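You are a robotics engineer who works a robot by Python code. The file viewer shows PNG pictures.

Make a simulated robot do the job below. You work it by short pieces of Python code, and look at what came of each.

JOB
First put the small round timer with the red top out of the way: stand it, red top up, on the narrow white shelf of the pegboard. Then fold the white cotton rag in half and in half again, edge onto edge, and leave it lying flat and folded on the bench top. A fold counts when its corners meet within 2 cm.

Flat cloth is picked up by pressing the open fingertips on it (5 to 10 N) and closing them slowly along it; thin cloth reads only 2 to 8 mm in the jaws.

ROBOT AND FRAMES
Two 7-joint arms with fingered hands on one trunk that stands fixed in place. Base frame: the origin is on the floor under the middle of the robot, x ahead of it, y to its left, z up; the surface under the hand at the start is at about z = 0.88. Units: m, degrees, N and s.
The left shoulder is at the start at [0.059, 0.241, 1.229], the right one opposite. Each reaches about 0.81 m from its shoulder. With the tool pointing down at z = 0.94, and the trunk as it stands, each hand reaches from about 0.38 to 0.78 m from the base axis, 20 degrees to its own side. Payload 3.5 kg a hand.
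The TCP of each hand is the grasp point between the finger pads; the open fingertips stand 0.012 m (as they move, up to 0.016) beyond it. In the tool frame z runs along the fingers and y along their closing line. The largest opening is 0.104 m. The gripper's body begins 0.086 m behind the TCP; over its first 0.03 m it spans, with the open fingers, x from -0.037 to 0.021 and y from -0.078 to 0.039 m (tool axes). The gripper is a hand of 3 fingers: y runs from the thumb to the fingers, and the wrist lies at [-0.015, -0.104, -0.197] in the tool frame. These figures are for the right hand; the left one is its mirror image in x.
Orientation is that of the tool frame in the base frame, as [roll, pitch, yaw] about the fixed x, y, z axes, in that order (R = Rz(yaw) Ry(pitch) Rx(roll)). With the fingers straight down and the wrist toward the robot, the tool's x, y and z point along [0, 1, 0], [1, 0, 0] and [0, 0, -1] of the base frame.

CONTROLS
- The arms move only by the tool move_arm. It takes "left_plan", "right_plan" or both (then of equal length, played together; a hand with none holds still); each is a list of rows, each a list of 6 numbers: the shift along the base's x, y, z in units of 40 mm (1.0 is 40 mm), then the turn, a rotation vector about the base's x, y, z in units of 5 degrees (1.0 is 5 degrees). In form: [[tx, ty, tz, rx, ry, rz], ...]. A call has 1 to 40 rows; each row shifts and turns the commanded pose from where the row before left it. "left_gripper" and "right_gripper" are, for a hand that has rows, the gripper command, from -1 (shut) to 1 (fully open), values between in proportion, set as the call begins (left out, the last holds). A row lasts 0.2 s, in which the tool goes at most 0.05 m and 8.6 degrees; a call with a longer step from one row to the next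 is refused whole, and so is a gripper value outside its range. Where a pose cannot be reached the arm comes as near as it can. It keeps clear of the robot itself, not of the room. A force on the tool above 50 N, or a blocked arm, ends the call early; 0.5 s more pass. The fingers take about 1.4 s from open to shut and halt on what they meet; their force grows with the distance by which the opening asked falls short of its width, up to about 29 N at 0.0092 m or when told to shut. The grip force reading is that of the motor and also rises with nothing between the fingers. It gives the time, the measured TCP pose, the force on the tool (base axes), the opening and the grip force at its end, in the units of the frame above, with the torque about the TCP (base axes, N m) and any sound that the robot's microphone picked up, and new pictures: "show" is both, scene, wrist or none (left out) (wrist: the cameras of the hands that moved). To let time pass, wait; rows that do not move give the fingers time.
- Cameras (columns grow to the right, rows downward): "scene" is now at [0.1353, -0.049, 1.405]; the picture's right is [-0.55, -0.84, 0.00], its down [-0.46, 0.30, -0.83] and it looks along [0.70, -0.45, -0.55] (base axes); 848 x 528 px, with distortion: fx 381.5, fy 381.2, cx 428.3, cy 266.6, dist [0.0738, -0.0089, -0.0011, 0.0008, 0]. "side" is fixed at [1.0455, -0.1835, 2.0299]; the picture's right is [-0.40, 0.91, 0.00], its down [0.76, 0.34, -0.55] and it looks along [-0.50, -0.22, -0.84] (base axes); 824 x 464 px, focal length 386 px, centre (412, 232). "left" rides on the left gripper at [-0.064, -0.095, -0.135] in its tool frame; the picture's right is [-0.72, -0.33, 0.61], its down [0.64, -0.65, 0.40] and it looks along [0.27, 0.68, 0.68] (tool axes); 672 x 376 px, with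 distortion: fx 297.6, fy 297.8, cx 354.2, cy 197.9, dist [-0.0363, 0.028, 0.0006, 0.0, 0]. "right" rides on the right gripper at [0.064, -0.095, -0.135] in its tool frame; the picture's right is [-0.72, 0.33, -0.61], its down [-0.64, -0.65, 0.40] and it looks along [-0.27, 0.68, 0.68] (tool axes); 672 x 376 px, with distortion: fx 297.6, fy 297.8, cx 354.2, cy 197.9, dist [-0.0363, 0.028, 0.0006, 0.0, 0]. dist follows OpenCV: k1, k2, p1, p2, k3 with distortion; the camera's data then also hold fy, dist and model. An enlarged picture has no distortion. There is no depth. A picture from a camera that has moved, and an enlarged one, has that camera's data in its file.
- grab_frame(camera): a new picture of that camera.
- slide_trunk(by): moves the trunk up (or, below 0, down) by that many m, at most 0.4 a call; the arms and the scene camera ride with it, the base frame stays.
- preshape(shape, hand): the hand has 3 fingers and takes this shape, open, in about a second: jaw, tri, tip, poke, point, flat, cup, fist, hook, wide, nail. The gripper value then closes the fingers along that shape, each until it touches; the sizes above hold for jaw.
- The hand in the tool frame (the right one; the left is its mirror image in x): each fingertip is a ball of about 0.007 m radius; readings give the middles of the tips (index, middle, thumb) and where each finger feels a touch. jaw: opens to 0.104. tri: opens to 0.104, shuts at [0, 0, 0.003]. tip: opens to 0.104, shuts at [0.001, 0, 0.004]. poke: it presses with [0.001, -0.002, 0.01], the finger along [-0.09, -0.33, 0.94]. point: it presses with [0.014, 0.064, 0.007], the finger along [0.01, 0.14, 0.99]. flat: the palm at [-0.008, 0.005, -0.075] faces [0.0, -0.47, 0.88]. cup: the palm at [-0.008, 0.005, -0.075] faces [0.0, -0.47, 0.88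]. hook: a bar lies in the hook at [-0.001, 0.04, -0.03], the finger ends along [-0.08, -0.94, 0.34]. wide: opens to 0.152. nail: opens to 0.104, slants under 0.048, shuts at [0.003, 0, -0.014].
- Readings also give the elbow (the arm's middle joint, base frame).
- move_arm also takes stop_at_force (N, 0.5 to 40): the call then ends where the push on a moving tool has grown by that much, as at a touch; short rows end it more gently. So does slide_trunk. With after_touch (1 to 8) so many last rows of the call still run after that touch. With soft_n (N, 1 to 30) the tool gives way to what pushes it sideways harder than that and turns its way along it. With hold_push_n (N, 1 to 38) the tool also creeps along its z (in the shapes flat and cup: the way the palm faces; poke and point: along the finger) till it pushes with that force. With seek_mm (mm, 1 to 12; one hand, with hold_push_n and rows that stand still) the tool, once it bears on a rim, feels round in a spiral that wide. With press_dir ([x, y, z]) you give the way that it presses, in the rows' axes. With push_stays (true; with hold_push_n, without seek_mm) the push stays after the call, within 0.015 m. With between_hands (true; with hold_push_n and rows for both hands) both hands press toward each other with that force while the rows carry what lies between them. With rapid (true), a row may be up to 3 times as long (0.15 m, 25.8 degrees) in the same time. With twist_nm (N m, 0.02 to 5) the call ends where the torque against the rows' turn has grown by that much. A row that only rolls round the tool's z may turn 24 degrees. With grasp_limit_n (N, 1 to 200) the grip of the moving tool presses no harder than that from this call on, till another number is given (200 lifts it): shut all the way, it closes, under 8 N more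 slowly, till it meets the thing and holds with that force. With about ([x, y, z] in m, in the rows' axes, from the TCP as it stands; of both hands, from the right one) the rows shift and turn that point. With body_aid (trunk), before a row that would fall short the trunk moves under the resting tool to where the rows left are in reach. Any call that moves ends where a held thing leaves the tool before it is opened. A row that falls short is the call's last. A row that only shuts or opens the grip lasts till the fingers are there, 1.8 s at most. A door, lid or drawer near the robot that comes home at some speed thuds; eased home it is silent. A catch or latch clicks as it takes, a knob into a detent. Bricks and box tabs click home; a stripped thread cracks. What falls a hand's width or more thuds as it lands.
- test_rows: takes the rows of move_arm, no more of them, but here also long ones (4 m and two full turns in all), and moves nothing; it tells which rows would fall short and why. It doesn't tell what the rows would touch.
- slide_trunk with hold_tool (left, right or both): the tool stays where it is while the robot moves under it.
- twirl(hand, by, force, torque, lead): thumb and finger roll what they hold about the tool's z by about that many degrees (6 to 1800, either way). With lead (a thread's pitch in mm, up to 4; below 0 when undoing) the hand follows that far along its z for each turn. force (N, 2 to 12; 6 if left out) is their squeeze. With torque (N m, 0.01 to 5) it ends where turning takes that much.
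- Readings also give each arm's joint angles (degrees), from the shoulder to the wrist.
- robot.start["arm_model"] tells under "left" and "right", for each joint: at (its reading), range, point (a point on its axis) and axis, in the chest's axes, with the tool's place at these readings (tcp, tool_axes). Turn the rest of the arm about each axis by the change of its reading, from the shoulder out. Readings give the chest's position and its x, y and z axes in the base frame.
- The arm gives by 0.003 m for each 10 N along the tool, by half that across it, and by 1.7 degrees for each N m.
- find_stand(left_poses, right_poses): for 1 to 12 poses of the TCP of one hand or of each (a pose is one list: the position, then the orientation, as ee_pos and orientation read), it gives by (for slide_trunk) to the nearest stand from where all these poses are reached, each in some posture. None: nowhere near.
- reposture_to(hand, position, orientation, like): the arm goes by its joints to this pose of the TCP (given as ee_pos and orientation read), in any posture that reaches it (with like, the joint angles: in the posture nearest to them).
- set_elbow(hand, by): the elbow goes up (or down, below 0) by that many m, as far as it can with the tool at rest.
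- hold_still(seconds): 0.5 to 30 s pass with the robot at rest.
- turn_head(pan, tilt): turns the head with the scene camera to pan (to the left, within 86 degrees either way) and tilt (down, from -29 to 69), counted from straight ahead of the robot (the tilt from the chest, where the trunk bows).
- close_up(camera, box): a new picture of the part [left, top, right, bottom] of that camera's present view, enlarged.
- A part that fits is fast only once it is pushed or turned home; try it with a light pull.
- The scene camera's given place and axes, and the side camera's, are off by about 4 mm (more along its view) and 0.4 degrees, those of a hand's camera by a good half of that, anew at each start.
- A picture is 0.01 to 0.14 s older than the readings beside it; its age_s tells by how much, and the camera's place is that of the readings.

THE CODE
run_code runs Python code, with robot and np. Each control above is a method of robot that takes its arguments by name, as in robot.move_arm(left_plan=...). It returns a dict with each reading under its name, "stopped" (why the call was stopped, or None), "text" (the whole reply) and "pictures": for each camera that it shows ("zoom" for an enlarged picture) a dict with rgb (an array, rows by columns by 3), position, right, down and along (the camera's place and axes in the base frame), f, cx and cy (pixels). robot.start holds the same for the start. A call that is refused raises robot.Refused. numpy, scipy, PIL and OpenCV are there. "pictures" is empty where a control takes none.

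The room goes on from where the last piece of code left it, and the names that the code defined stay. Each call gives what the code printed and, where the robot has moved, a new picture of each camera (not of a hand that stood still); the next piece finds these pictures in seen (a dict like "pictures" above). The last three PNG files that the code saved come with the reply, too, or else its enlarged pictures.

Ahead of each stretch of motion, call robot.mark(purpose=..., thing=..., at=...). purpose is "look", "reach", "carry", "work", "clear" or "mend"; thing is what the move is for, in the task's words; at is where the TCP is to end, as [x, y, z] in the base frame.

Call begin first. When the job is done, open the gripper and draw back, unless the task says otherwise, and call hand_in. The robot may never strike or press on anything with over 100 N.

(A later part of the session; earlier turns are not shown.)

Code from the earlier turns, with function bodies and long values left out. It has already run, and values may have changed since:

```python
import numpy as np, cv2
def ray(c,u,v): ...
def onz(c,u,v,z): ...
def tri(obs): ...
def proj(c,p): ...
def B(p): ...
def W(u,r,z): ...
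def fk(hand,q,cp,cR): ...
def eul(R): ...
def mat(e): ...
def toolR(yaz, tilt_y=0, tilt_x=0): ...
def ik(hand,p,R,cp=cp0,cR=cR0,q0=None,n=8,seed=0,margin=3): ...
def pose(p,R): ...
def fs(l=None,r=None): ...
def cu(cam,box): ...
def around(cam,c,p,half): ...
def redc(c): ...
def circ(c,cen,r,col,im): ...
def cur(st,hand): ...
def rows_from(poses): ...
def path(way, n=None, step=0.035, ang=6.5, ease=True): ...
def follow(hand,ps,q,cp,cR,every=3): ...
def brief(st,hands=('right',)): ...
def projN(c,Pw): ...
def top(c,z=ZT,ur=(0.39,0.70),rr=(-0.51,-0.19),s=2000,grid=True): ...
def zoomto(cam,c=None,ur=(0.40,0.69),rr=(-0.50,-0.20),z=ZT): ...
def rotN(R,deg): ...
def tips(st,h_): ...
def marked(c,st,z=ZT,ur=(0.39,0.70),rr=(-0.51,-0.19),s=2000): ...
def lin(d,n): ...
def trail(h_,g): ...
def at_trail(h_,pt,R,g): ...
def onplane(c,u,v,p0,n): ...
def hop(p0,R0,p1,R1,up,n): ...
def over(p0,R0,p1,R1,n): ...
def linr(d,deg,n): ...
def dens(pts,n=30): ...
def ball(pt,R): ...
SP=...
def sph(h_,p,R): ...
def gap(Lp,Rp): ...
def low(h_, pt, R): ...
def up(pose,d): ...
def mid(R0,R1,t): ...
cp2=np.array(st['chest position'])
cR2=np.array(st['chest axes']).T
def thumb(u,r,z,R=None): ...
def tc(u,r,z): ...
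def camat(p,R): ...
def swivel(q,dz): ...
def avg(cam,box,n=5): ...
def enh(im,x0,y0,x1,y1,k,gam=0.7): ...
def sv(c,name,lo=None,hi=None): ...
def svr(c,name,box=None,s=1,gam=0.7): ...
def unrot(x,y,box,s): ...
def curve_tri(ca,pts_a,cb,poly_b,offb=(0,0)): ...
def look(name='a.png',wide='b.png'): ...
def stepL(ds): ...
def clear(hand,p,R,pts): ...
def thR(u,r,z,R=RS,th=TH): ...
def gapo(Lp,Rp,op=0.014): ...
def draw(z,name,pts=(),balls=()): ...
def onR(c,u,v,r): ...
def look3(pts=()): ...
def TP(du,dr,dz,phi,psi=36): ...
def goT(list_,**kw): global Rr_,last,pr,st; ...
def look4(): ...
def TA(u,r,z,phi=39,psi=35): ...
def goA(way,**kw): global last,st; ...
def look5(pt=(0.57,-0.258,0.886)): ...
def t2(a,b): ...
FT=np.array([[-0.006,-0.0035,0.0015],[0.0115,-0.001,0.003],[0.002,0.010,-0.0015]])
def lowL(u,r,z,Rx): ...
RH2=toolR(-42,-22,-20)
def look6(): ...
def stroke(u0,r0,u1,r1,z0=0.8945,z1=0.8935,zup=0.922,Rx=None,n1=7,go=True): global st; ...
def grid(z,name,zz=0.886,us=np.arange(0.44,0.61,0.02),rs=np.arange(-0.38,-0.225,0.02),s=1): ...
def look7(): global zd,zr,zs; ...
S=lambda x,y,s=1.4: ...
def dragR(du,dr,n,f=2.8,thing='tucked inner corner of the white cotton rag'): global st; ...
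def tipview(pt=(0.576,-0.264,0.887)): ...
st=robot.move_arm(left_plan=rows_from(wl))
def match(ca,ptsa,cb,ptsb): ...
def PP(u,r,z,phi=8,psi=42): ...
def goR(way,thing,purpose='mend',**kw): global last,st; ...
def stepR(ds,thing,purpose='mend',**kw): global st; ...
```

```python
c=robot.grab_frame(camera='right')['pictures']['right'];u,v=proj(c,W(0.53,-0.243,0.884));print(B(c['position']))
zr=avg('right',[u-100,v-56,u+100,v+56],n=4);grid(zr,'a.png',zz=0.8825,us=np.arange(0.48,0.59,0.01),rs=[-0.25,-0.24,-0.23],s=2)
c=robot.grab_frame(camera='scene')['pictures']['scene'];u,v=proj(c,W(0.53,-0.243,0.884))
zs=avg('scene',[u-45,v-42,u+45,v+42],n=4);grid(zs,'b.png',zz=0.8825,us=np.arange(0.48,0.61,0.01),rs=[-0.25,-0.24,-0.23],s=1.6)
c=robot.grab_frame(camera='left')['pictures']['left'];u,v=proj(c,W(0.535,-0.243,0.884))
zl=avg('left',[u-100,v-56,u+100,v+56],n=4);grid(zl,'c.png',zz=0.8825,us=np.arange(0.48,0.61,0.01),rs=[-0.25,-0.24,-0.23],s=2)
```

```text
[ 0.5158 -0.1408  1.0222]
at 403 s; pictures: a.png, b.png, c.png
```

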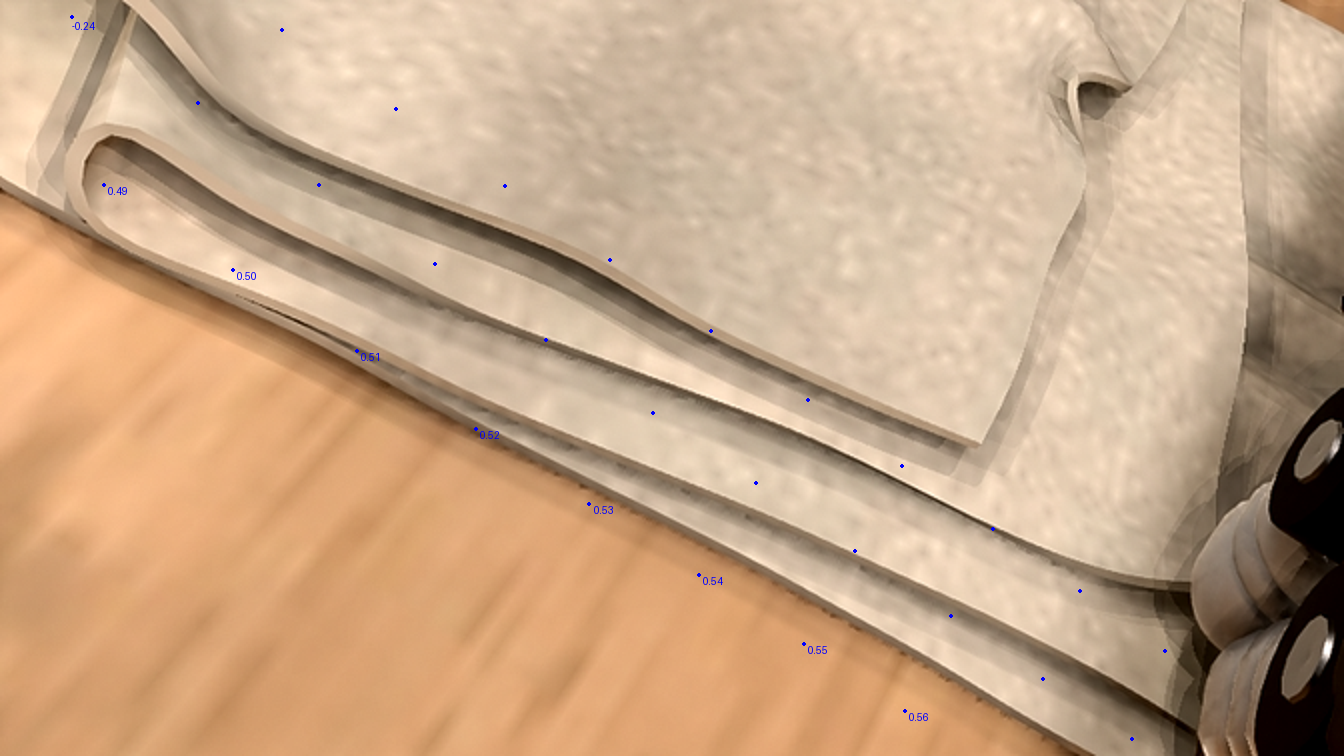

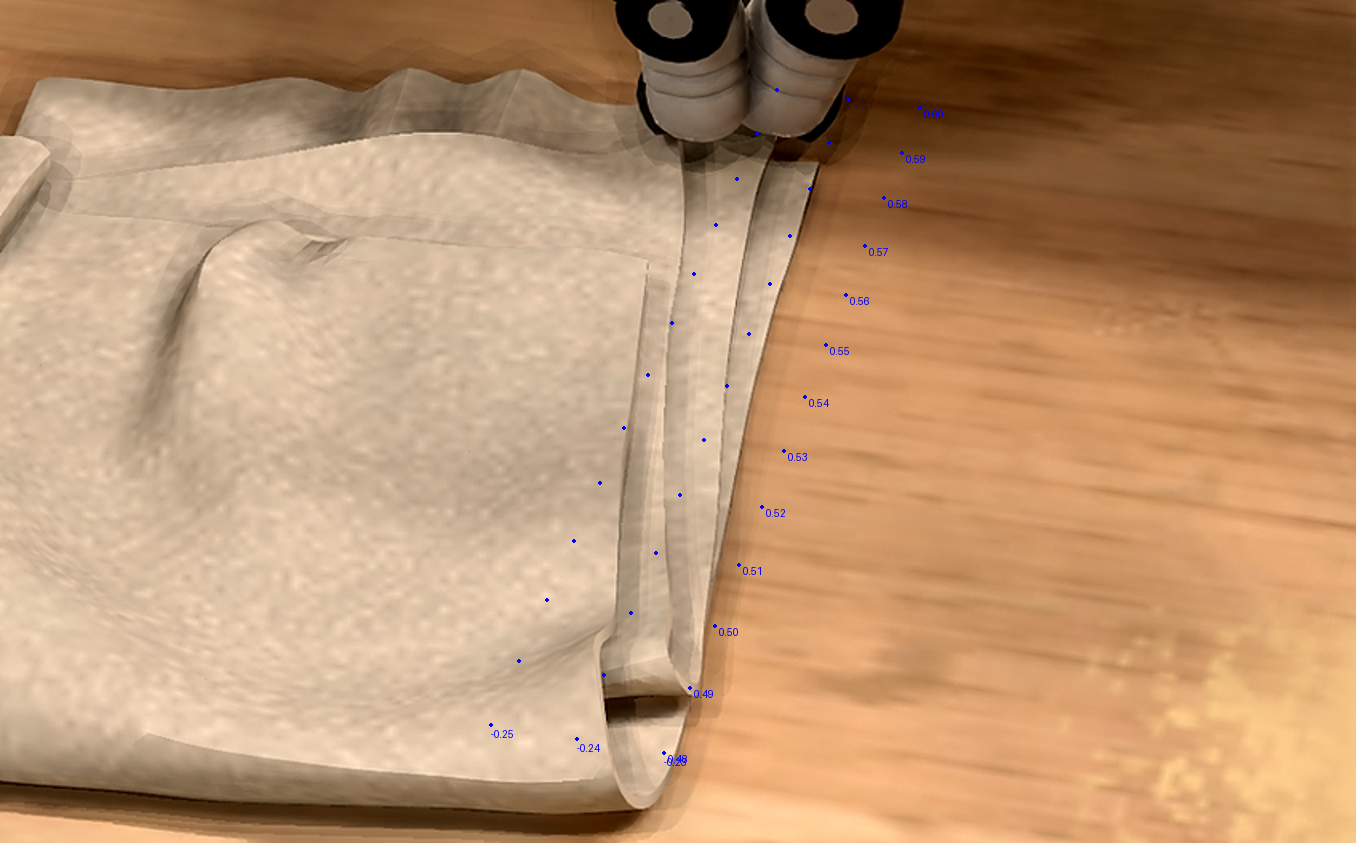

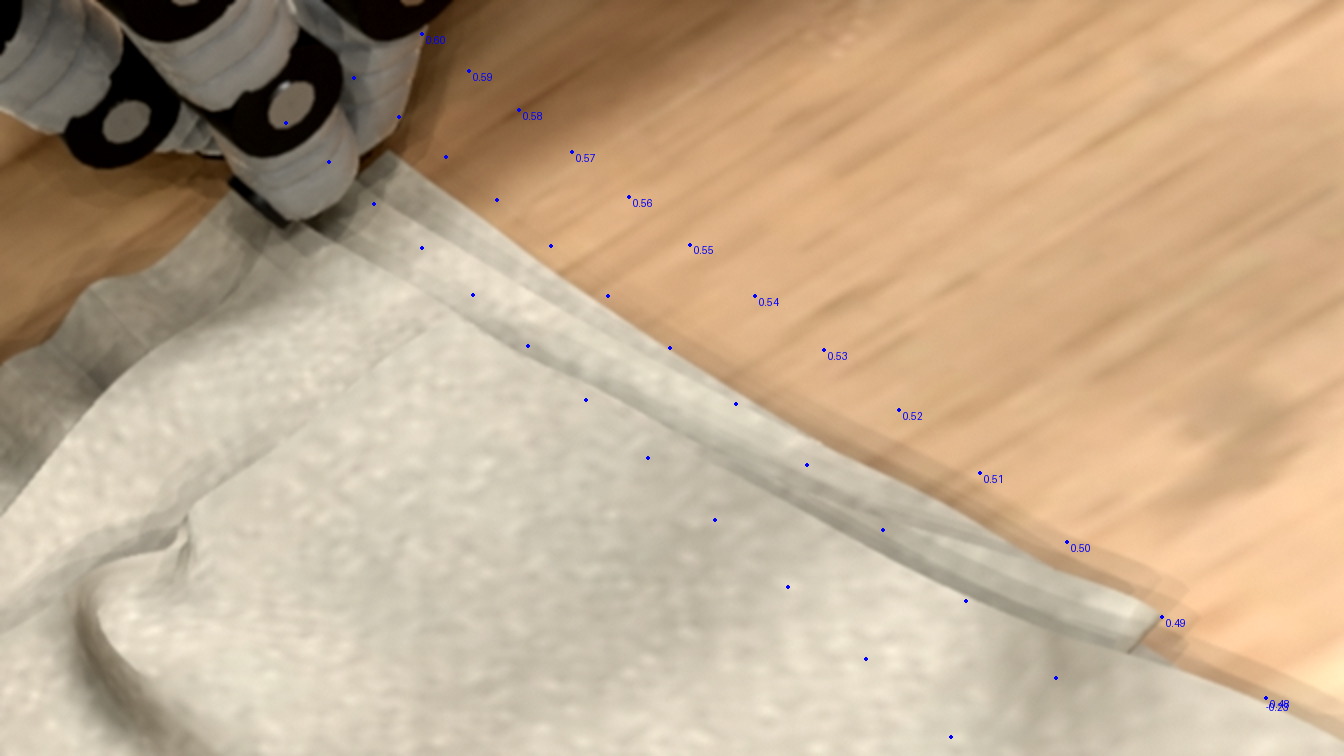

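```python
TH2=np.array([0,-0.0197,0.0033])
def TB(u,r,z,phi=25,psi=40):
    R_=toolR(psi,0,-phi);return (W(u,r,z)-R_@TH2,R_)
pl,Rl=cur(st,'left');print(st['left_fingertips'],[B(pl+Rl@f) for f in FT])
Lp=lowL(0.521,-0.2365,0.897,RH2);print([B(Lp[0]+Lp[1]@f) for f in FT])
for phi in (20,25,32): print(phi,[gapo(lowL(0.521,-0.2365,0.889,RH2),TB(u,-0.2585,0.891,phi)) for u in (0.571,0.546)])
wl=path([(pl,Rl),lowL(0.512,-0.29,0.93,mid(Rl,RH2,0.6)),lowL(0.519,-0.2395,0.912,RH2),Lp],n=10)
pr,Rr_=cur(st,'right')
wr=path([(pr,Rr_),(pr+W(0,0,0.008),Rr_),TB(0.578,-0.252,0.906,20,41),TB(0.571,-0.2585,0.899)],n=10)
print([gapo(a,b) for a,b in zip(wl,wr)])
o=follow('left',wl,st['left_joint angles'],cp2,cR2,every=5);o=follow('right',wr,st['right_joint angles'],cp2,cR2,every=2)
print([B(p+R@TH2) for p,R in wr])
```

```text
[[-0.0052, -0.0058, -0.001], [0.0101, -0.007, -0.0012], [0.0017, 0.014, -0.0053]] [array([ 0.5113, -0.3423,  0.9379]), array([ 0.514 , -0.3593,  0.9336]), array([ 0.5245, -0.3509,  0.9405])]
[array([ 0.519 , -0.2204,  0.9041]), array([ 0.521 , -0.2365,  0.897 ]), array([ 0.5301, -0.2312,  0.908 ])]
20 [0.005, -0.015]
25 [0.004, -0.016]
32 [0.006, -0.015]
[0.052, 0.047, 0.038, 0.029, 0.021, 0.018, 0.016, 0.012, 0.007, 0.004, 0.004]
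0 0.0 [114.   6. -80.  73.  83. -60.  28.] elb [0.431 0.243 1.06 ] wr [0.559 0.001 1.121]
5 0.0 [110.   7. -80.  90.  66. -53.  55.] elb [0.432 0.251 1.041] wr [ 0.495 -0.017  1.091]
10 0.0 [103.   4. -82.  96.  45. -52.  73.] elb [0.432 0.231 0.999] wr [ 0.453 -0.045  1.037]
0 0.0 [ 154.   56. -140.  107.  -62.   30.  171.] elb [ 0.272 -0.48   1.142] wr [ 0.505 -0.337  1.08 ]
2 0.0 [ 155.   57. -140.  107.  -62.   30.  171.] elb [ 0.268 -0.482  1.142] wr [ 0.502 -0.339  1.087]
4 0.0 [ 156.   58. -140.  109.  -64.   26.  172.] elb [ 0.263 -0.488  1.137] wr [ 0.495 -0.341  1.081]
6 0.0 [ 158.   58. -144.  111.  -63.   18.  172.] elb [ 0.261 -0.486  1.142] wr [ 0.488 -0.34   1.071]
8 2.4 [ 158.   58. -147.  113.  -64.   11.  172.] elb [ 0.259 -0.489  1.14 ] wr [ 0.481 -0.34   1.057]
10 5.4 [ 156.   59. -147.  114.  -66.    8.  172.] elb [ 0.258 -0.492  1.133] wr [ 0.478 -0.342  1.045]
[array([ 0.5858, -0.2321,  0.8942]), array([ 0.5858, -0.2321,  0.8998]), array([ 0.5857, -0.2326,  0.9033]), array([ 0.5851, -0.2353,  0.905 ]), array([ 0.5839, -0.2394,  0.9061]), array([ 0.5822, -0.2443,  0.9065]), array([ 0.5801, -0.2489,  0.9064]), array([ 0.5776, -0.2524,  0.9059]), array([ 0.5748, -0.2553,  0.9036]), array([ 0.5723, -0.2575,  0.9006]), array([ 0.571 , -0.2585,  0.899 ])]
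at 403 s; pictures: none, as the robot has not moved
```

```python
FT8=np.array([[-0.0058,0.002,0.004],[0.011,0.0015,0.004],[0,-0.002,0.0034]])
def midL(u,r,z,Rx): return (W(u,r,z)-Rx@FT8[1],Rx)
for Rx,nm in [(toolR(-42,-28,-28),'a'),(toolR(-35,-28,-28),'b'),(toolR(-50,-30,-30),'c'),(toolR(-42,-32,-34),'d')]:
    Lp=midL(0.519,-0.236,0.889,Rx);print(nm,[B(Lp[0]+Lp[1]@f) for f in FT8],[gapo(Lp,TB(0.571,-0.2585,0.891,20,ps)) for ps in (36,42)],gap(Lp,TB(0.571,-0.2585,0.891,20,42)))
    wl=path([(pl,Rl),Lp],n=6);o=follow('left',wl,st['left_joint angles'],cp2,cR2,every=10);print('cam',B(Lp[0]+Rx@np.array([-0.064,-0.095,-0.135])))
for ps in (36,39,42):
    wr=path([(pr,Rr_),TB(0.571,-0.2585,0.891,20,ps),TB(0.546,-0.2585,0.893,20,ps)],n=8);o=follow('right',wr,st['right_joint angles'],cp2,cR2,every=4)
print(SP.round(3))
```

```text
a [array([ 0.5202, -0.2213,  0.8971]), array([ 0.519, -0.236,  0.889]), array([ 0.5162, -0.2256,  0.8932])] [0.016, 0.02] (0.0197, (2, 14))
0 0.0 [114.   6. -80.  73.  83. -60.  28.] elb [0.431 0.243 1.06 ] wr [0.559 0.001 1.121]
6 0.0 [ 90.   6. -77. 103.  28. -52.  80.] elb [0.421 0.246 0.939] wr [ 0.437 -0.027  1.   ]
cam [ 0.3703 -0.1983  0.9926]
b [array([ 0.522 , -0.2216,  0.8971]), array([ 0.519, -0.236,  0.889]), array([ 0.5175, -0.2253,  0.8932])] [0.017, 0.019] (0.0194, (1, 14))
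0 0.0 [114.   6. -80.  73.  83. -60.  28.] elb [0.431 0.243 1.06 ] wr [0.559 0.001 1.121]
6 0.0 [ 91.   4. -79. 104.  21. -60.  89.] elb [0.422 0.234 0.942] wr [ 0.416 -0.04   1.   ]
cam [ 0.376  -0.1805  0.9926]
c [array([ 0.5182, -0.2216,  0.8976]), array([ 0.519, -0.236,  0.889]), array([ 0.5148, -0.2262,  0.8934])] [0.017, 0.021] (0.0207, (2, 14))
0 0.0 [114.   6. -80.  73.  83. -60.  28.] elb [0.431 0.243 1.06 ] wr [0.559 0.001 1.121]
6 0.0 [ 88.   8. -75. 100.  36. -42.  69.] elb [0.417 0.258 0.929] wr [ 0.459 -0.012  0.992]
cam [ 0.364  -0.2206  0.989 ]
d [array([ 0.5202, -0.2219,  0.8981]), array([ 0.519, -0.236,  0.889]), array([ 0.5163, -0.2257,  0.8936])] [0.02, 0.022] (0.0223, (1, 14))
0 0.0 [114.   6. -80.  73.  83. -60.  28.] elb [0.431 0.243 1.06 ] wr [0.559 0.001 1.121]
6 0.0 [ 83.   7. -74. 105.  17. -52.  84.] elb [0.407 0.248 0.902] wr [ 0.425 -0.021  0.978]
cam [ 0.3631 -0.1967  0.9807]
0 0.0 [ 154.   56. -140.  107.  -62.   30.  171.] elb [ 0.272 -0.48   1.142] wr [ 0.505 -0.337  1.08 ]
4 8.4 [ 157.   55. -147.  110.  -61.   17.  172.] elb [ 0.27  -0.478  1.149] wr [ 0.495 -0.337  1.061]
8 25.4 [ 157.   56. -147.  114.  -60.   12.  172.] elb [ 0.268 -0.48   1.146] wr [ 0.483 -0.327  1.053]
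0 0.0 [ 154.   56. -140.  107.  -62.   30.  171.] elb [ 0.272 -0.48   1.142] wr [ 0.505 -0.337  1.08 ]
4 3.3 [ 157.   55. -147.  111.  -62.   16.  172.] elb [ 0.269 -0.479  1.149] wr [ 0.493 -0.335  1.06 ]
8 17.2 [ 157.   56. -147.  115.  -61.   12.  172.] elb [ 0.268 -0.48   1.147] wr [ 0.481 -0.324  1.053]
0 0.0 [ 154.   56. -140.  107.  -62.   30.  171.] elb [ 0.272 -0.48   1.142] wr [ 0.505 -0.337  1.08 ]
4 0.0 [ 154.   57. -143.  111.  -65.   19.  172.] elb [ 0.269 -0.484  1.138] wr [ 0.493 -0.335  1.06 ]
8 9.0 [ 157.   56. -147.  115.  -63.   11.  172.] elb [ 0.267 -0.48   1.147] wr [ 0.478 -0.322  1.053]
[[ 0.007  0.004  0.003  0.007]
 [ 0.007  0.02  -0.012  0.01 ]
 [ 0.007  0.027 -0.023  0.01 ]
 [ 0.008  0.034 -0.035  0.011]
 [ 0.008  0.037 -0.052  0.011]
 [ 0.009  0.039 -0.07   0.012]
 [-0.01   0.004  0.003  0.007]
 [-0.012  0.02  -0.012  0.01 ]
 [-0.012  0.027 -0.023  0.01 ]
 [-0.013  0.034 -0.035  0.011]
 [-0.013  0.037 -0.052  0.011]
 [-0.014  0.039 -0.07   0.012]
 [-0.001 -0.001  0.002  0.007]
 [ 0.    -0.02  -0.012  0.01 ]
 [ 0.    -0.033 -0.035  0.012]
 [ 0.    -0.04  -0.06   0.016]
 [-0.005  0.01  -0.095  0.03 ]
 [-0.01  -0.03  -0.12   0.035]
 [-0.015 -0.071 -0.153  0.045]
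 [-0.015 -0.104 -0.197  0.055]
 [ 0.064 -0.095 -0.135  0.026]
 [ 0.035 -0.08  -0.145  0.012]]
at 403 s; pictures: none, as the robot has not moved
```

```python
RH4=toolR(-44,-28,-26)
for phi,ps in ((20,42),(20,47),(17,47)):
    wr=path([(pr,Rr_),TB(0.571,-0.2585,0.891,phi,ps),TB(0.582,-0.257,0.891,phi,ps),TB(0.546,-0.2585,0.893,phi,ps),TB(0.586,-0.25,0.893,phi,ps)],n=12);o=follow('right',wr,st['right_joint angles'],cp2,cR2,every=3)
    print(phi,ps,robot.test_rows(right_plan=rows_from(wr))['text'][:200],gapo(midL(0.519,-0.236,0.889,RH4),TB(0.571,-0.2585,0.891,phi,ps)),gapo(midL(0.496,-0.234,0.891,RH4),TB(0.546,-0.2585,0.893,phi,ps)))
    print(clear('right',*TB(0.586,-0.25,0.893,phi,ps),o[-1][1]))
```

```text
0 0.0 [ 154.   56. -140.  107.  -62.   30.  171.] elb [ 0.272 -0.48   1.142] wr [ 0.505 -0.337  1.08 ]
3 0.4 [ 158.   53. -147.  111.  -61.   18.  172.] elb [ 0.273 -0.472  1.156] wr [ 0.494 -0.325  1.066]
6 0.0 [ 154.   58. -144.  111.  -62.   14.  168.] elb [ 0.269 -0.486  1.133] wr [ 0.493 -0.34   1.05 ]
9 8.4 [ 157.   56. -147.  115.  -63.   12.  172.] elb [ 0.267 -0.481  1.147] wr [ 0.478 -0.323  1.053]
12 0.0 [ 154.   60. -143.  111.  -61.   16.  166.] elb [ 0.263 -0.492  1.128] wr [ 0.491 -0.348  1.052]
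20 42 right hand would fall short: row 8 (row 8: joint 3, 7 at its end (1 is at the shoulder); short by 0.021 m and 1.0 degrees; another posture of the arm reaches the last pose; with body_aid the robot loo 0.018 0.016
{'brush': np.float64(0.049), 'brush2': np.float64(0.075), 'jar': np.float64(0.064), 'wax': np.float64(0.115), 'cup': np.float64(0.13), 'glass': np.float64(0.104), 'bench': np.float64(0.018)}
0 0.0 [ 154.   56. -140.  107.  -62.   30.  171.] elb [ 0.272 -0.48   1.142] wr [ 0.505 -0.337  1.08 ]
3 0.0 [ 152.   57. -139.  110.  -63.   23.  170.] elb [ 0.275 -0.482  1.135] wr [ 0.498 -0.328  1.067]
6 0.0 [ 144.   62. -131.  108.  -57.   22.  157.] elb [ 0.271 -0.496  1.103] wr [ 0.503 -0.348  1.05 ]
9 0.0 [ 152.   59. -140.  115.  -65.   16.  169.] elb [ 0.267 -0.49   1.127] wr [ 0.479 -0.323  1.052]
12 0.0 [ 144.   63. -131.  107.  -56.   23.  155.] elb [ 0.266 -0.5    1.101] wr [ 0.501 -0.356  1.052]
20 47 every row is in reach
right fingertips at the last pose, as now bent (base frame): [[0.599, -0.217, 0.901], [0.613, -0.229, 0.901], [0.6, -0.228, 0.899]] 0.019 0.017
{'brush': np.float64(0.046), 'brush2': np.float64(0.069), 'jar': np.float64(0.057), 'wax': np.float64(0.108), 'cup': np.float64(0.104), 'glass': np.float64(0.087), 'bench': np.float64(0.018)}
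0 0.0 [ 154.   56. -140.  107.  -62.   30.  171.] elb [ 0.272 -0.48   1.142] wr [ 0.505 -0.337  1.08 ]
3 0.0 [ 152.   56. -138.  109.  -63.   24.  170.] elb [ 0.278 -0.479  1.136] wr [ 0.501 -0.325  1.068]
6 0.0 [ 146.   60. -132.  107.  -58.   24.  160.] elb [ 0.277 -0.489  1.114] wr [ 0.507 -0.34   1.058]
9 0.0 [ 152.   57. -139.  114.  -64.   19.  170.] elb [ 0.273 -0.484  1.134] wr [ 0.486 -0.318  1.06 ]
12 0.0 [ 146.   61. -132.  106.  -57.   26.  157.] elb [ 0.272 -0.494  1.11 ] wr [ 0.507 -0.35   1.06 ]
17 47 every row is in reach
right fingertips at the last pose, as now bent (base frame): [[0.6, -0.217, 0.9], [0.613, -0.229, 0.9], [0.6, -0.228, 0.898]] 0.018 0.017
{'brush': np.float64(0.051), 'brush2': np.float64(0.072), 'jar': np.float64(0.066), 'wax': np.float64(0.117), 'cup': np.float64(0.114), 'glass': np.float64(0.095), 'bench': np.float64(0.018)}
at 409 s; pictures: scene, side
```

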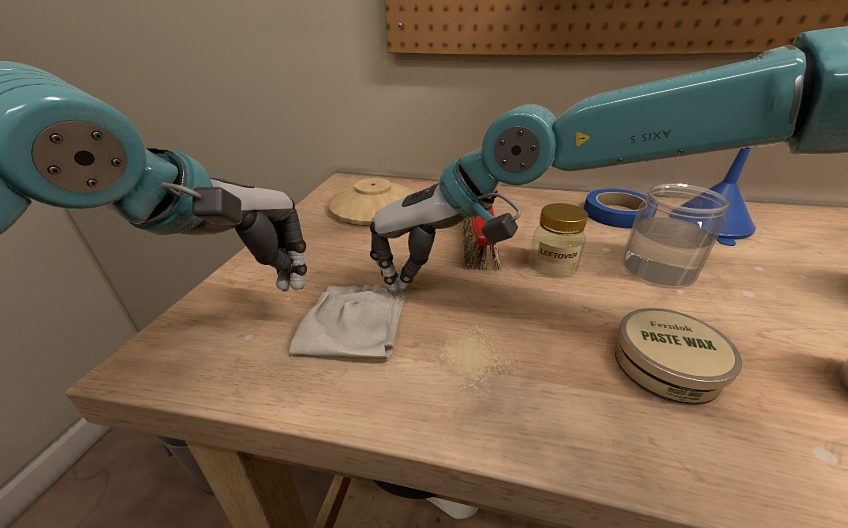

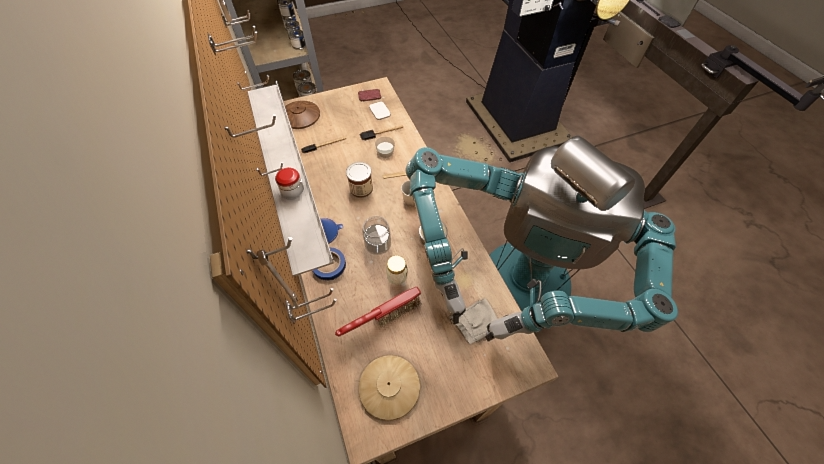

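```python
RH4=toolR(-44,-28,-20)
def TB(u,r,z,phi=20,psi=48):
    R_=toolR(psi,0,-phi);return (W(u,r,z)-R_@TH2,R_)
def go2(wl,wr,thing,purpose='mend',at=None,**kw):
    global st
    g=[gapo(a,b) for a,b in zip(wl,wr)];print('gaps',g)
    assert min(g)>0.008
    robot.mark(purpose=purpose,thing=thing,at=[float(x) for x in (wr[-1][0] if at is None else at)])
    st=robot.move_arm(left_plan=rows_from(wl),right_plan=rows_from(wr),**kw)
    brief(st,('left','right'));alltips()
def alltips():
    for h in ('left','right'):
        p,R=cur(st,h);print(h,[B(p+R@np.array(t)) for t in st[h+'_fingertips']])
wl=path([(pl,Rl),midL(0.512,-0.29,0.93,mid(Rl,RH4,0.6)),midL(0.517,-0.2395,0.912,RH4),midL(0.519,-0.236,0.897,RH4)],n=10)
wr=path([(pr,Rr_),(pr+W(0,0,0.008),Rr_),TB(0.578,-0.252,0.906,15,45),TB(0.571,-0.2585,0.900)],n=10)
go2(wl,wr,'inner corner of the white cotton rag',left_gripper=-1,right_gripper=-0.52,grasp_limit_n=8)
c=robot.grab_frame(camera='right')['pictures']['right'];u,v=proj(c,W(0.545,-0.243,0.884))
zr=avg('right',[u-100,v-56,u+100,v+56],n=4);grid(zr,'a.png',zz=0.8825,us=np.arange(0.48,0.61,0.01),rs=[-0.25,-0.24,-0.23],s=2)
c=robot.grab_frame(camera='scene')['pictures']['scene'];u,v=proj(c,W(0.54,-0.243,0.884))
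zs=avg('scene',[u-45,v-42,u+45,v+42],n=4);grid(zs,'b.png',zz=0.8825,us=np.arange(0.48,0.61,0.01),rs=[-0.25,-0.24,-0.23],s=1.6)
c=robot.grab_frame(camera='left')['pictures']['left'];u,v=proj(c,W(0.535,-0.243,0.884))
zl=avg('left',[u-70,v-40,u+70,v+40],n=4);grid(zl,'c.png',zz=0.8825,us=np.arange(0.48,0.61,0.01),rs=[-0.25,-0.24,-0.23],s=2)
```

```text
gaps [0.052, 0.048, 0.04, 0.03, 0.021, 0.016, 0.014, 0.013, 0.011, 0.01, 0.011]
t 412.1 stopped None
left {'ee_pos': [0.5262, -0.2064, 0.9038], 'orientation': [160.0, 27.9, 46.2], 'ft_force': [-0.2, 0.4, 0.0], 'grip_width': 0.0, 'gripper_force': 8.3, 'fingertips': [[-0.0063, -0.0001, 0.0029], [0.0102, -0.0061, -0.0008], [0.0015, 0.0139, -0.0049]], 'joint angles': [100.1, 6.1, -81.4, 95.7, 48.5, -45.8, 72.3], 'elbow': [0.4299, 0.2464, 0.9916]}
right {'ee_pos': [0.5962, -0.2084, 0.9107], 'orientation': [160.1, 0.2, 137.9], 'ft_force': [-0.6, -0.4, 0.3], 'grip_width': 0.0247, 'gripper_force': 0.1, 'fingertips': [[0.0062, 0.0193, 0.0042], [-0.0108, 0.0201, 0.0045], [0.0004, -0.0198, 0.0029]], 'joint angles': [140.3, 63.4, -124.3, 109.3, -64.0, 25.1, 163.0], 'elbow': [0.2698, -0.5035, 1.0967]}
left [array([ 0.5191, -0.2193,  0.9043]), array([ 0.5118, -0.2344,  0.8978]), array([ 0.5293, -0.2321,  0.9114])]
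right [array([ 0.5617, -0.2935,  0.9133]), array([ 0.5787, -0.2952,  0.9133]), array([ 0.5695, -0.2566,  0.9012])]
at 415 s; pictures: scene, right, left, side, a.png, b.png, c.png
```

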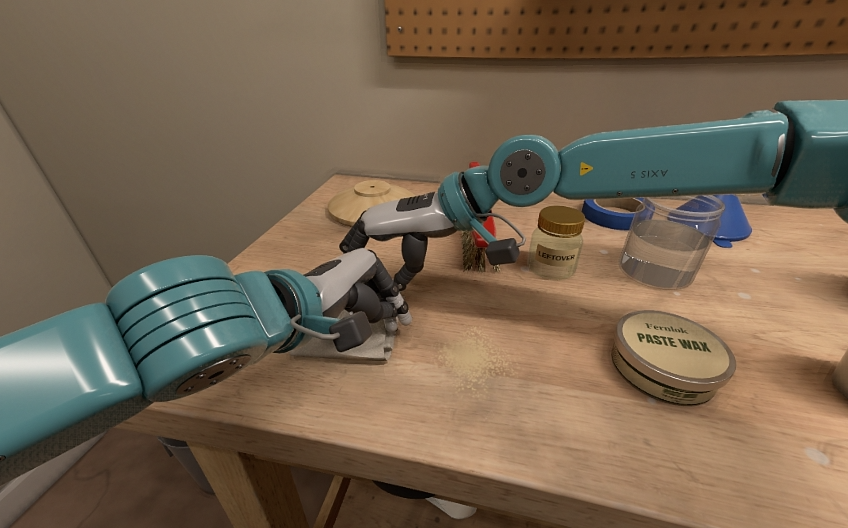

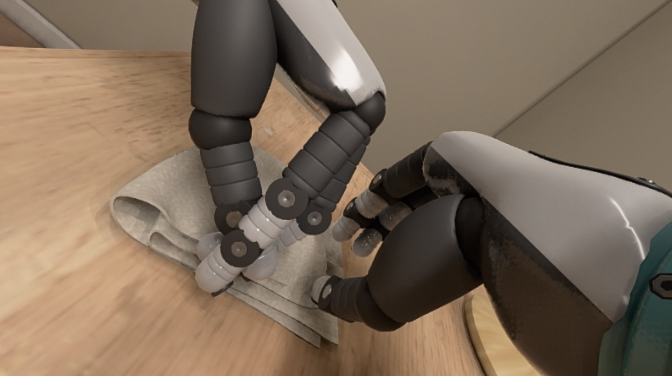

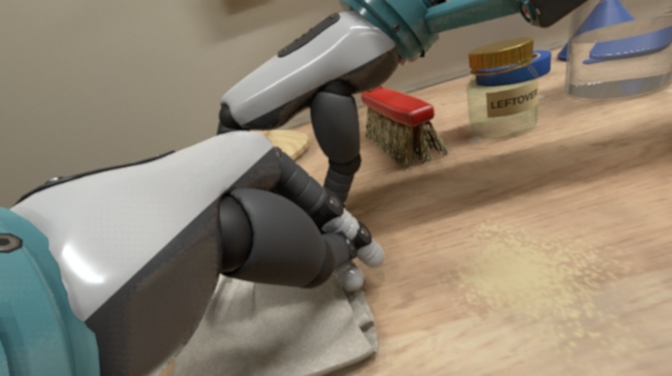

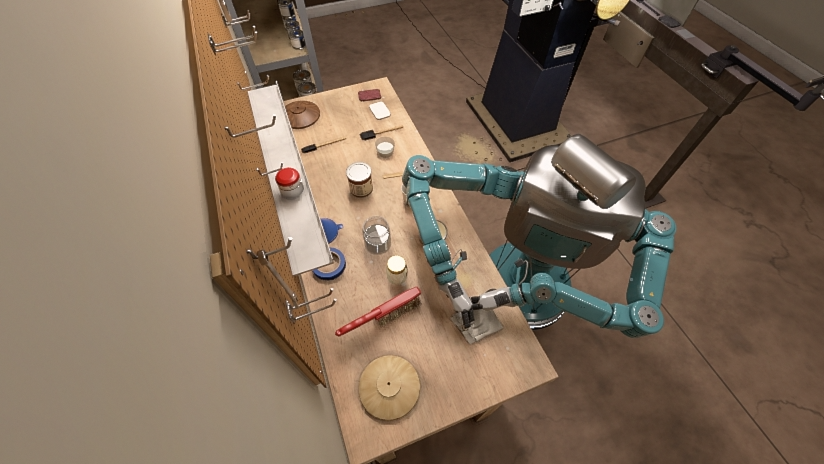

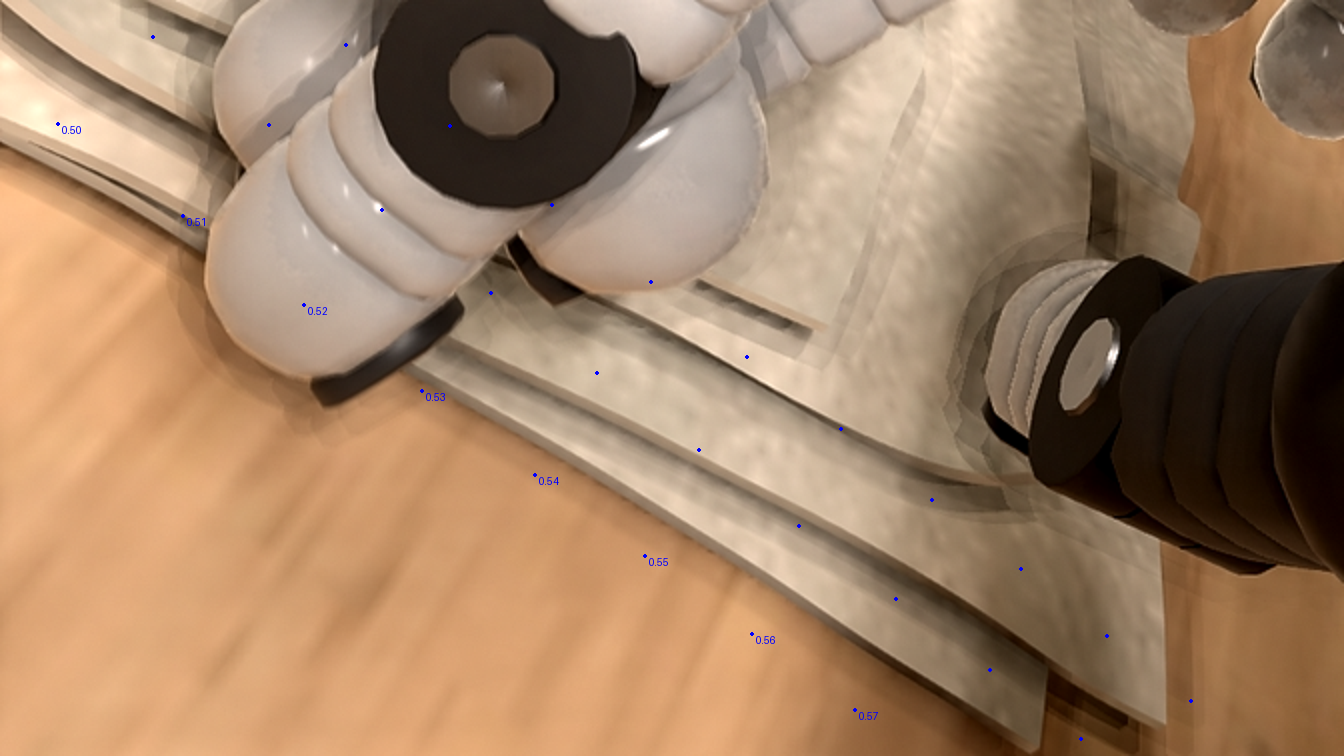

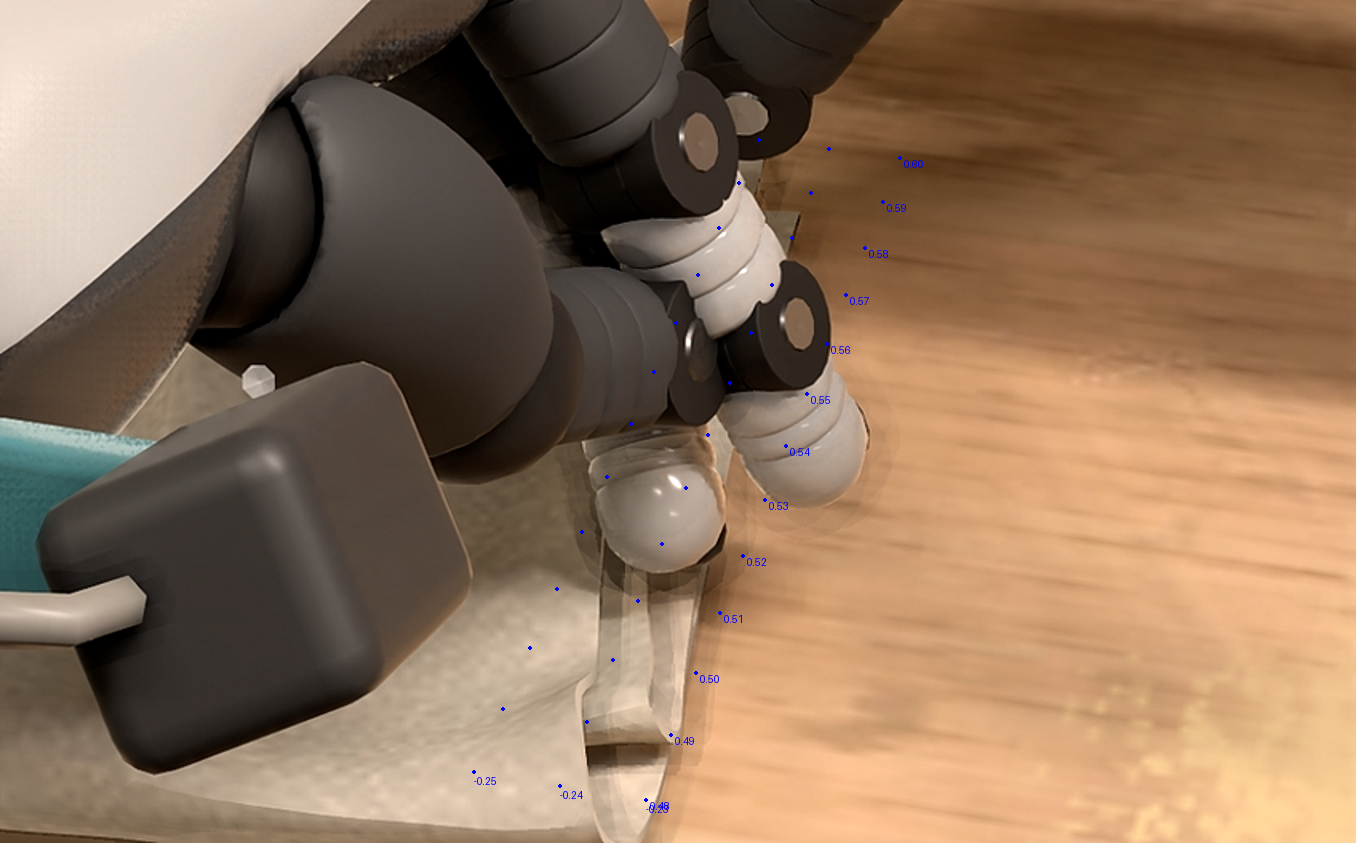

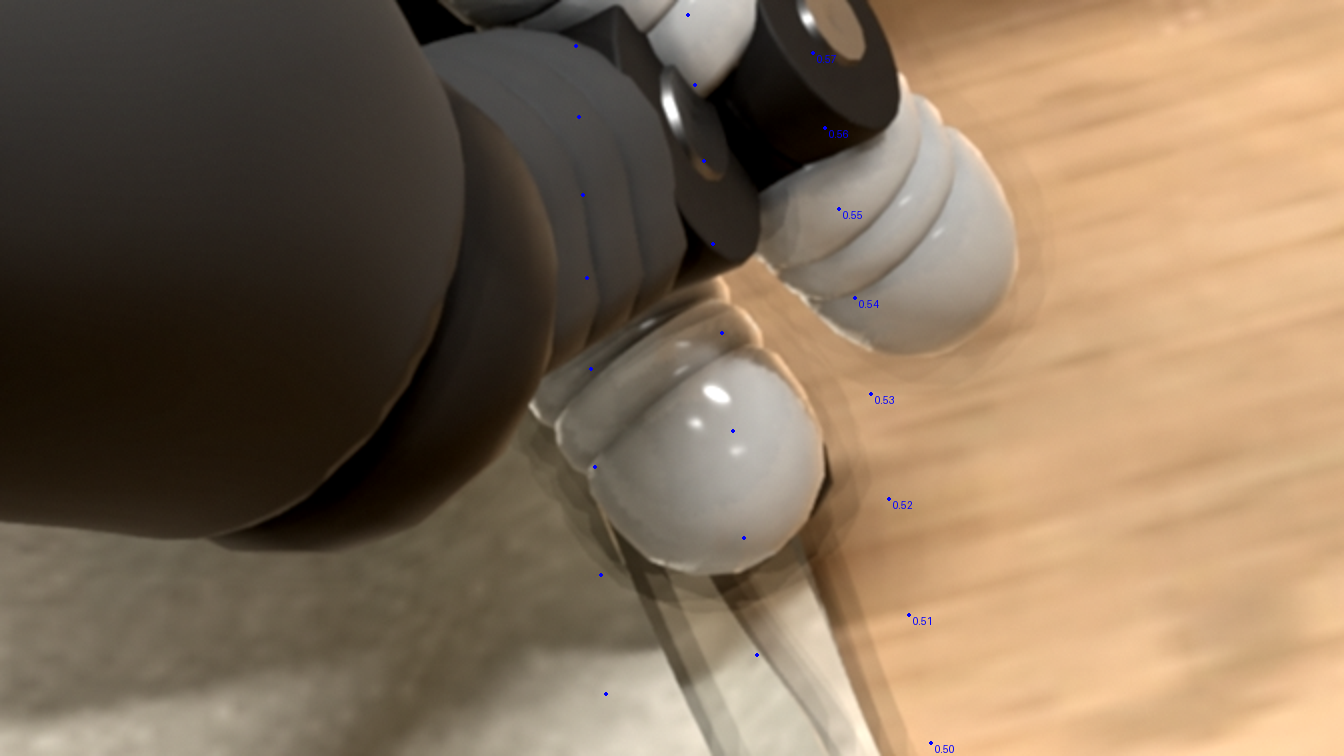

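```python
p,r=tri([(zs,661/1.6,512/1.6),(zl,706/2,463/2),(zr,305/2,92/2)]);print('ball',B(p),r)
print('l2 edge');match(zr,[(a/2,b/2) for a,b in [(100,172),(190,215)]],zs,[(a/1.6,b/1.6) for a,b in [(680,730),(686,680),(694,630),(703,580),(708,560)]])
for nm,pts,z in [('l2',[(684,690),(694,630),(703,580)],0.8822),('l3',[(651,700),(648,640),(647,580)],0.885)]:
    print(nm,[B(onz(zs,a/1.6,b/1.6,z)) for a,b in pts])
for nm,pts,z in [('l2',[(800,545),(830,620),(860,700)],0.8822),('l3',[(712,580),(760,640),(815,720)],0.885)]:
    print(nm,[B(onz(zl,a/2,b/2,z)) for a,b in pts])
print('c1',B(onz(zr,1035/2,748/2,0.8805)),B(onz(zs,801/1.6,213/1.6,0.8805)),'c2',B(onz(zr,1165/2,722/2,0.882)))
```

```text
ball [ 0.5116 -0.237   0.8951] [0.0004, 0.0029, 0.0032]
l2 edge
(50.0, 86.0) [ 0.5039 -0.2326  0.8777] [0.0, 0.0]
(95.0, 107.5) [ 0.5103 -0.2335  0.8783] [0.0, 0.0]
l2 [array([ 0.4974, -0.2307,  0.8822]), array([ 0.507 , -0.2323,  0.8822]), array([ 0.5153, -0.2336,  0.8822])]
l3 [array([ 0.4925, -0.233 ,  0.885 ]), array([ 0.5016, -0.2361,  0.885 ]), array([ 0.5111, -0.2391,  0.885 ])]
l2 [array([ 0.5184, -0.2364,  0.8822]), array([ 0.5115, -0.2351,  0.8822]), array([ 0.5047, -0.234 ,  0.8822])]
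l3 [array([ 0.5147, -0.2419,  0.885 ]), array([ 0.5088, -0.2392,  0.885 ]), array([ 0.5017, -0.2364,  0.885 ])]
c1 [ 0.5872 -0.2384  0.8805] [ 0.5879 -0.2409  0.8805] c2 [ 0.5981 -0.2469  0.882 ]
at 415 s; pictures: none, as the robot has not moved
```

```python
print(B(onz(zl,706/2,463/2,0.8965)),B(onz(zs,661/1.6,512/1.6,0.8965)))
def stepLf(ds,thing,purpose='mend',**kw):
    global st
    p,R=cur(st,'left');tot=np.sum(ds,0)
    robot.mark(purpose=purpose,thing=thing,at=[float(x) for x in p+W(*tot)])
    st=robot.move_arm(left_plan=stepL(ds),**kw)
    brief(st,('left',));alltips()
stepLf([(0.004,-0.0008,-0.002),(0.002,-0.0002,-0.004),(0,0,-0.002)],'lower layers of the white cotton rag (hold them)')
stepLf([(0,0,0)]*5,'lower layers of the white cotton rag (hold them)',hold_push_n=4.5,press_dir=[0,0,-1],push_stays=True)
c=robot.grab_frame(camera='left')['pictures']['left'];u,v=proj(c,W(0.52,-0.24,0.884))
zl=avg('left',[u-45,v-25,u+45,v+25],n=4);grid(zl,'c.png',zz=0.8825,us=np.arange(0.48,0.61,0.01),rs=[-0.25,-0.24,-0.23],s=2)
c=robot.grab_frame(camera='scene')['pictures']['scene'];u,v=proj(c,W(0.52,-0.243,0.884))
zs=avg('scene',[u-30,v-22,u+30,v+22],n=4);grid(zs,'b.png',zz=0.8825,us=np.arange(0.48,0.61,0.01),rs=[-0.25,-0.24,-0.23],s=1.4)
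```

```text
[ 0.5129 -0.2392  0.8965] [ 0.5108 -0.2366  0.8965]
t 416.7 stopped None
left {'ee_pos': [0.5318, -0.2078, 0.8973], 'orientation': [159.9, 27.9, 46.1], 'ft_force': [0.3, 0.2, 1.9], 'grip_width': 0.0, 'gripper_force': 7.9, 'fingertips': [[-0.0067, -0.0012, 0.0032], [0.0104, -0.0059, 0.0007], [0.0005, 0.014, -0.0033]], 'joint angles': [99.4, 5.5, -81.7, 94.0, 48.3, -44.7, 71.3], 'elbow': [0.4289, 0.2409, 0.9858]}
left [array([ 0.5231, -0.2216,  0.8974]), array([ 0.5175, -0.2369,  0.8901]), array([ 0.5349, -0.2335,  0.9041])]
right [array([ 0.5619, -0.2932,  0.9136]), array([ 0.5788, -0.2949,  0.9136]), array([ 0.5696, -0.2563,  0.9015])]
t 417.9 stopped None
left {'ee_pos': [0.5316, -0.2073, 0.8971], 'orientation': [159.9, 27.9, 46.1], 'ft_force': [0.1, -0.8, 3.5], 'mean force': [0.4, 0.0, 3.93], 'grip_width': 0.0, 'gripper_force': 7.7, 'fingertips': [[-0.0067, -0.0012, 0.0032], [0.0104, -0.0059, 0.0007], [0.0005, 0.014, -0.0033]], 'joint angles': [99.3, 5.7, -81.7, 94.2, 48.1, -44.7, 71.3], 'elbow': [0.428, 0.2417, 0.9879]}
left [array([ 0.5226, -0.2218,  0.8972]), array([ 0.517 , -0.2371,  0.8899]), array([ 0.5344, -0.2337,  0.9039])]
right [array([ 0.5618, -0.2931,  0.9134]), array([ 0.5788, -0.2948,  0.9134]), array([ 0.5695, -0.2562,  0.9013])]
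at 420 s; pictures: scene, left, side, c.png, b.png
```

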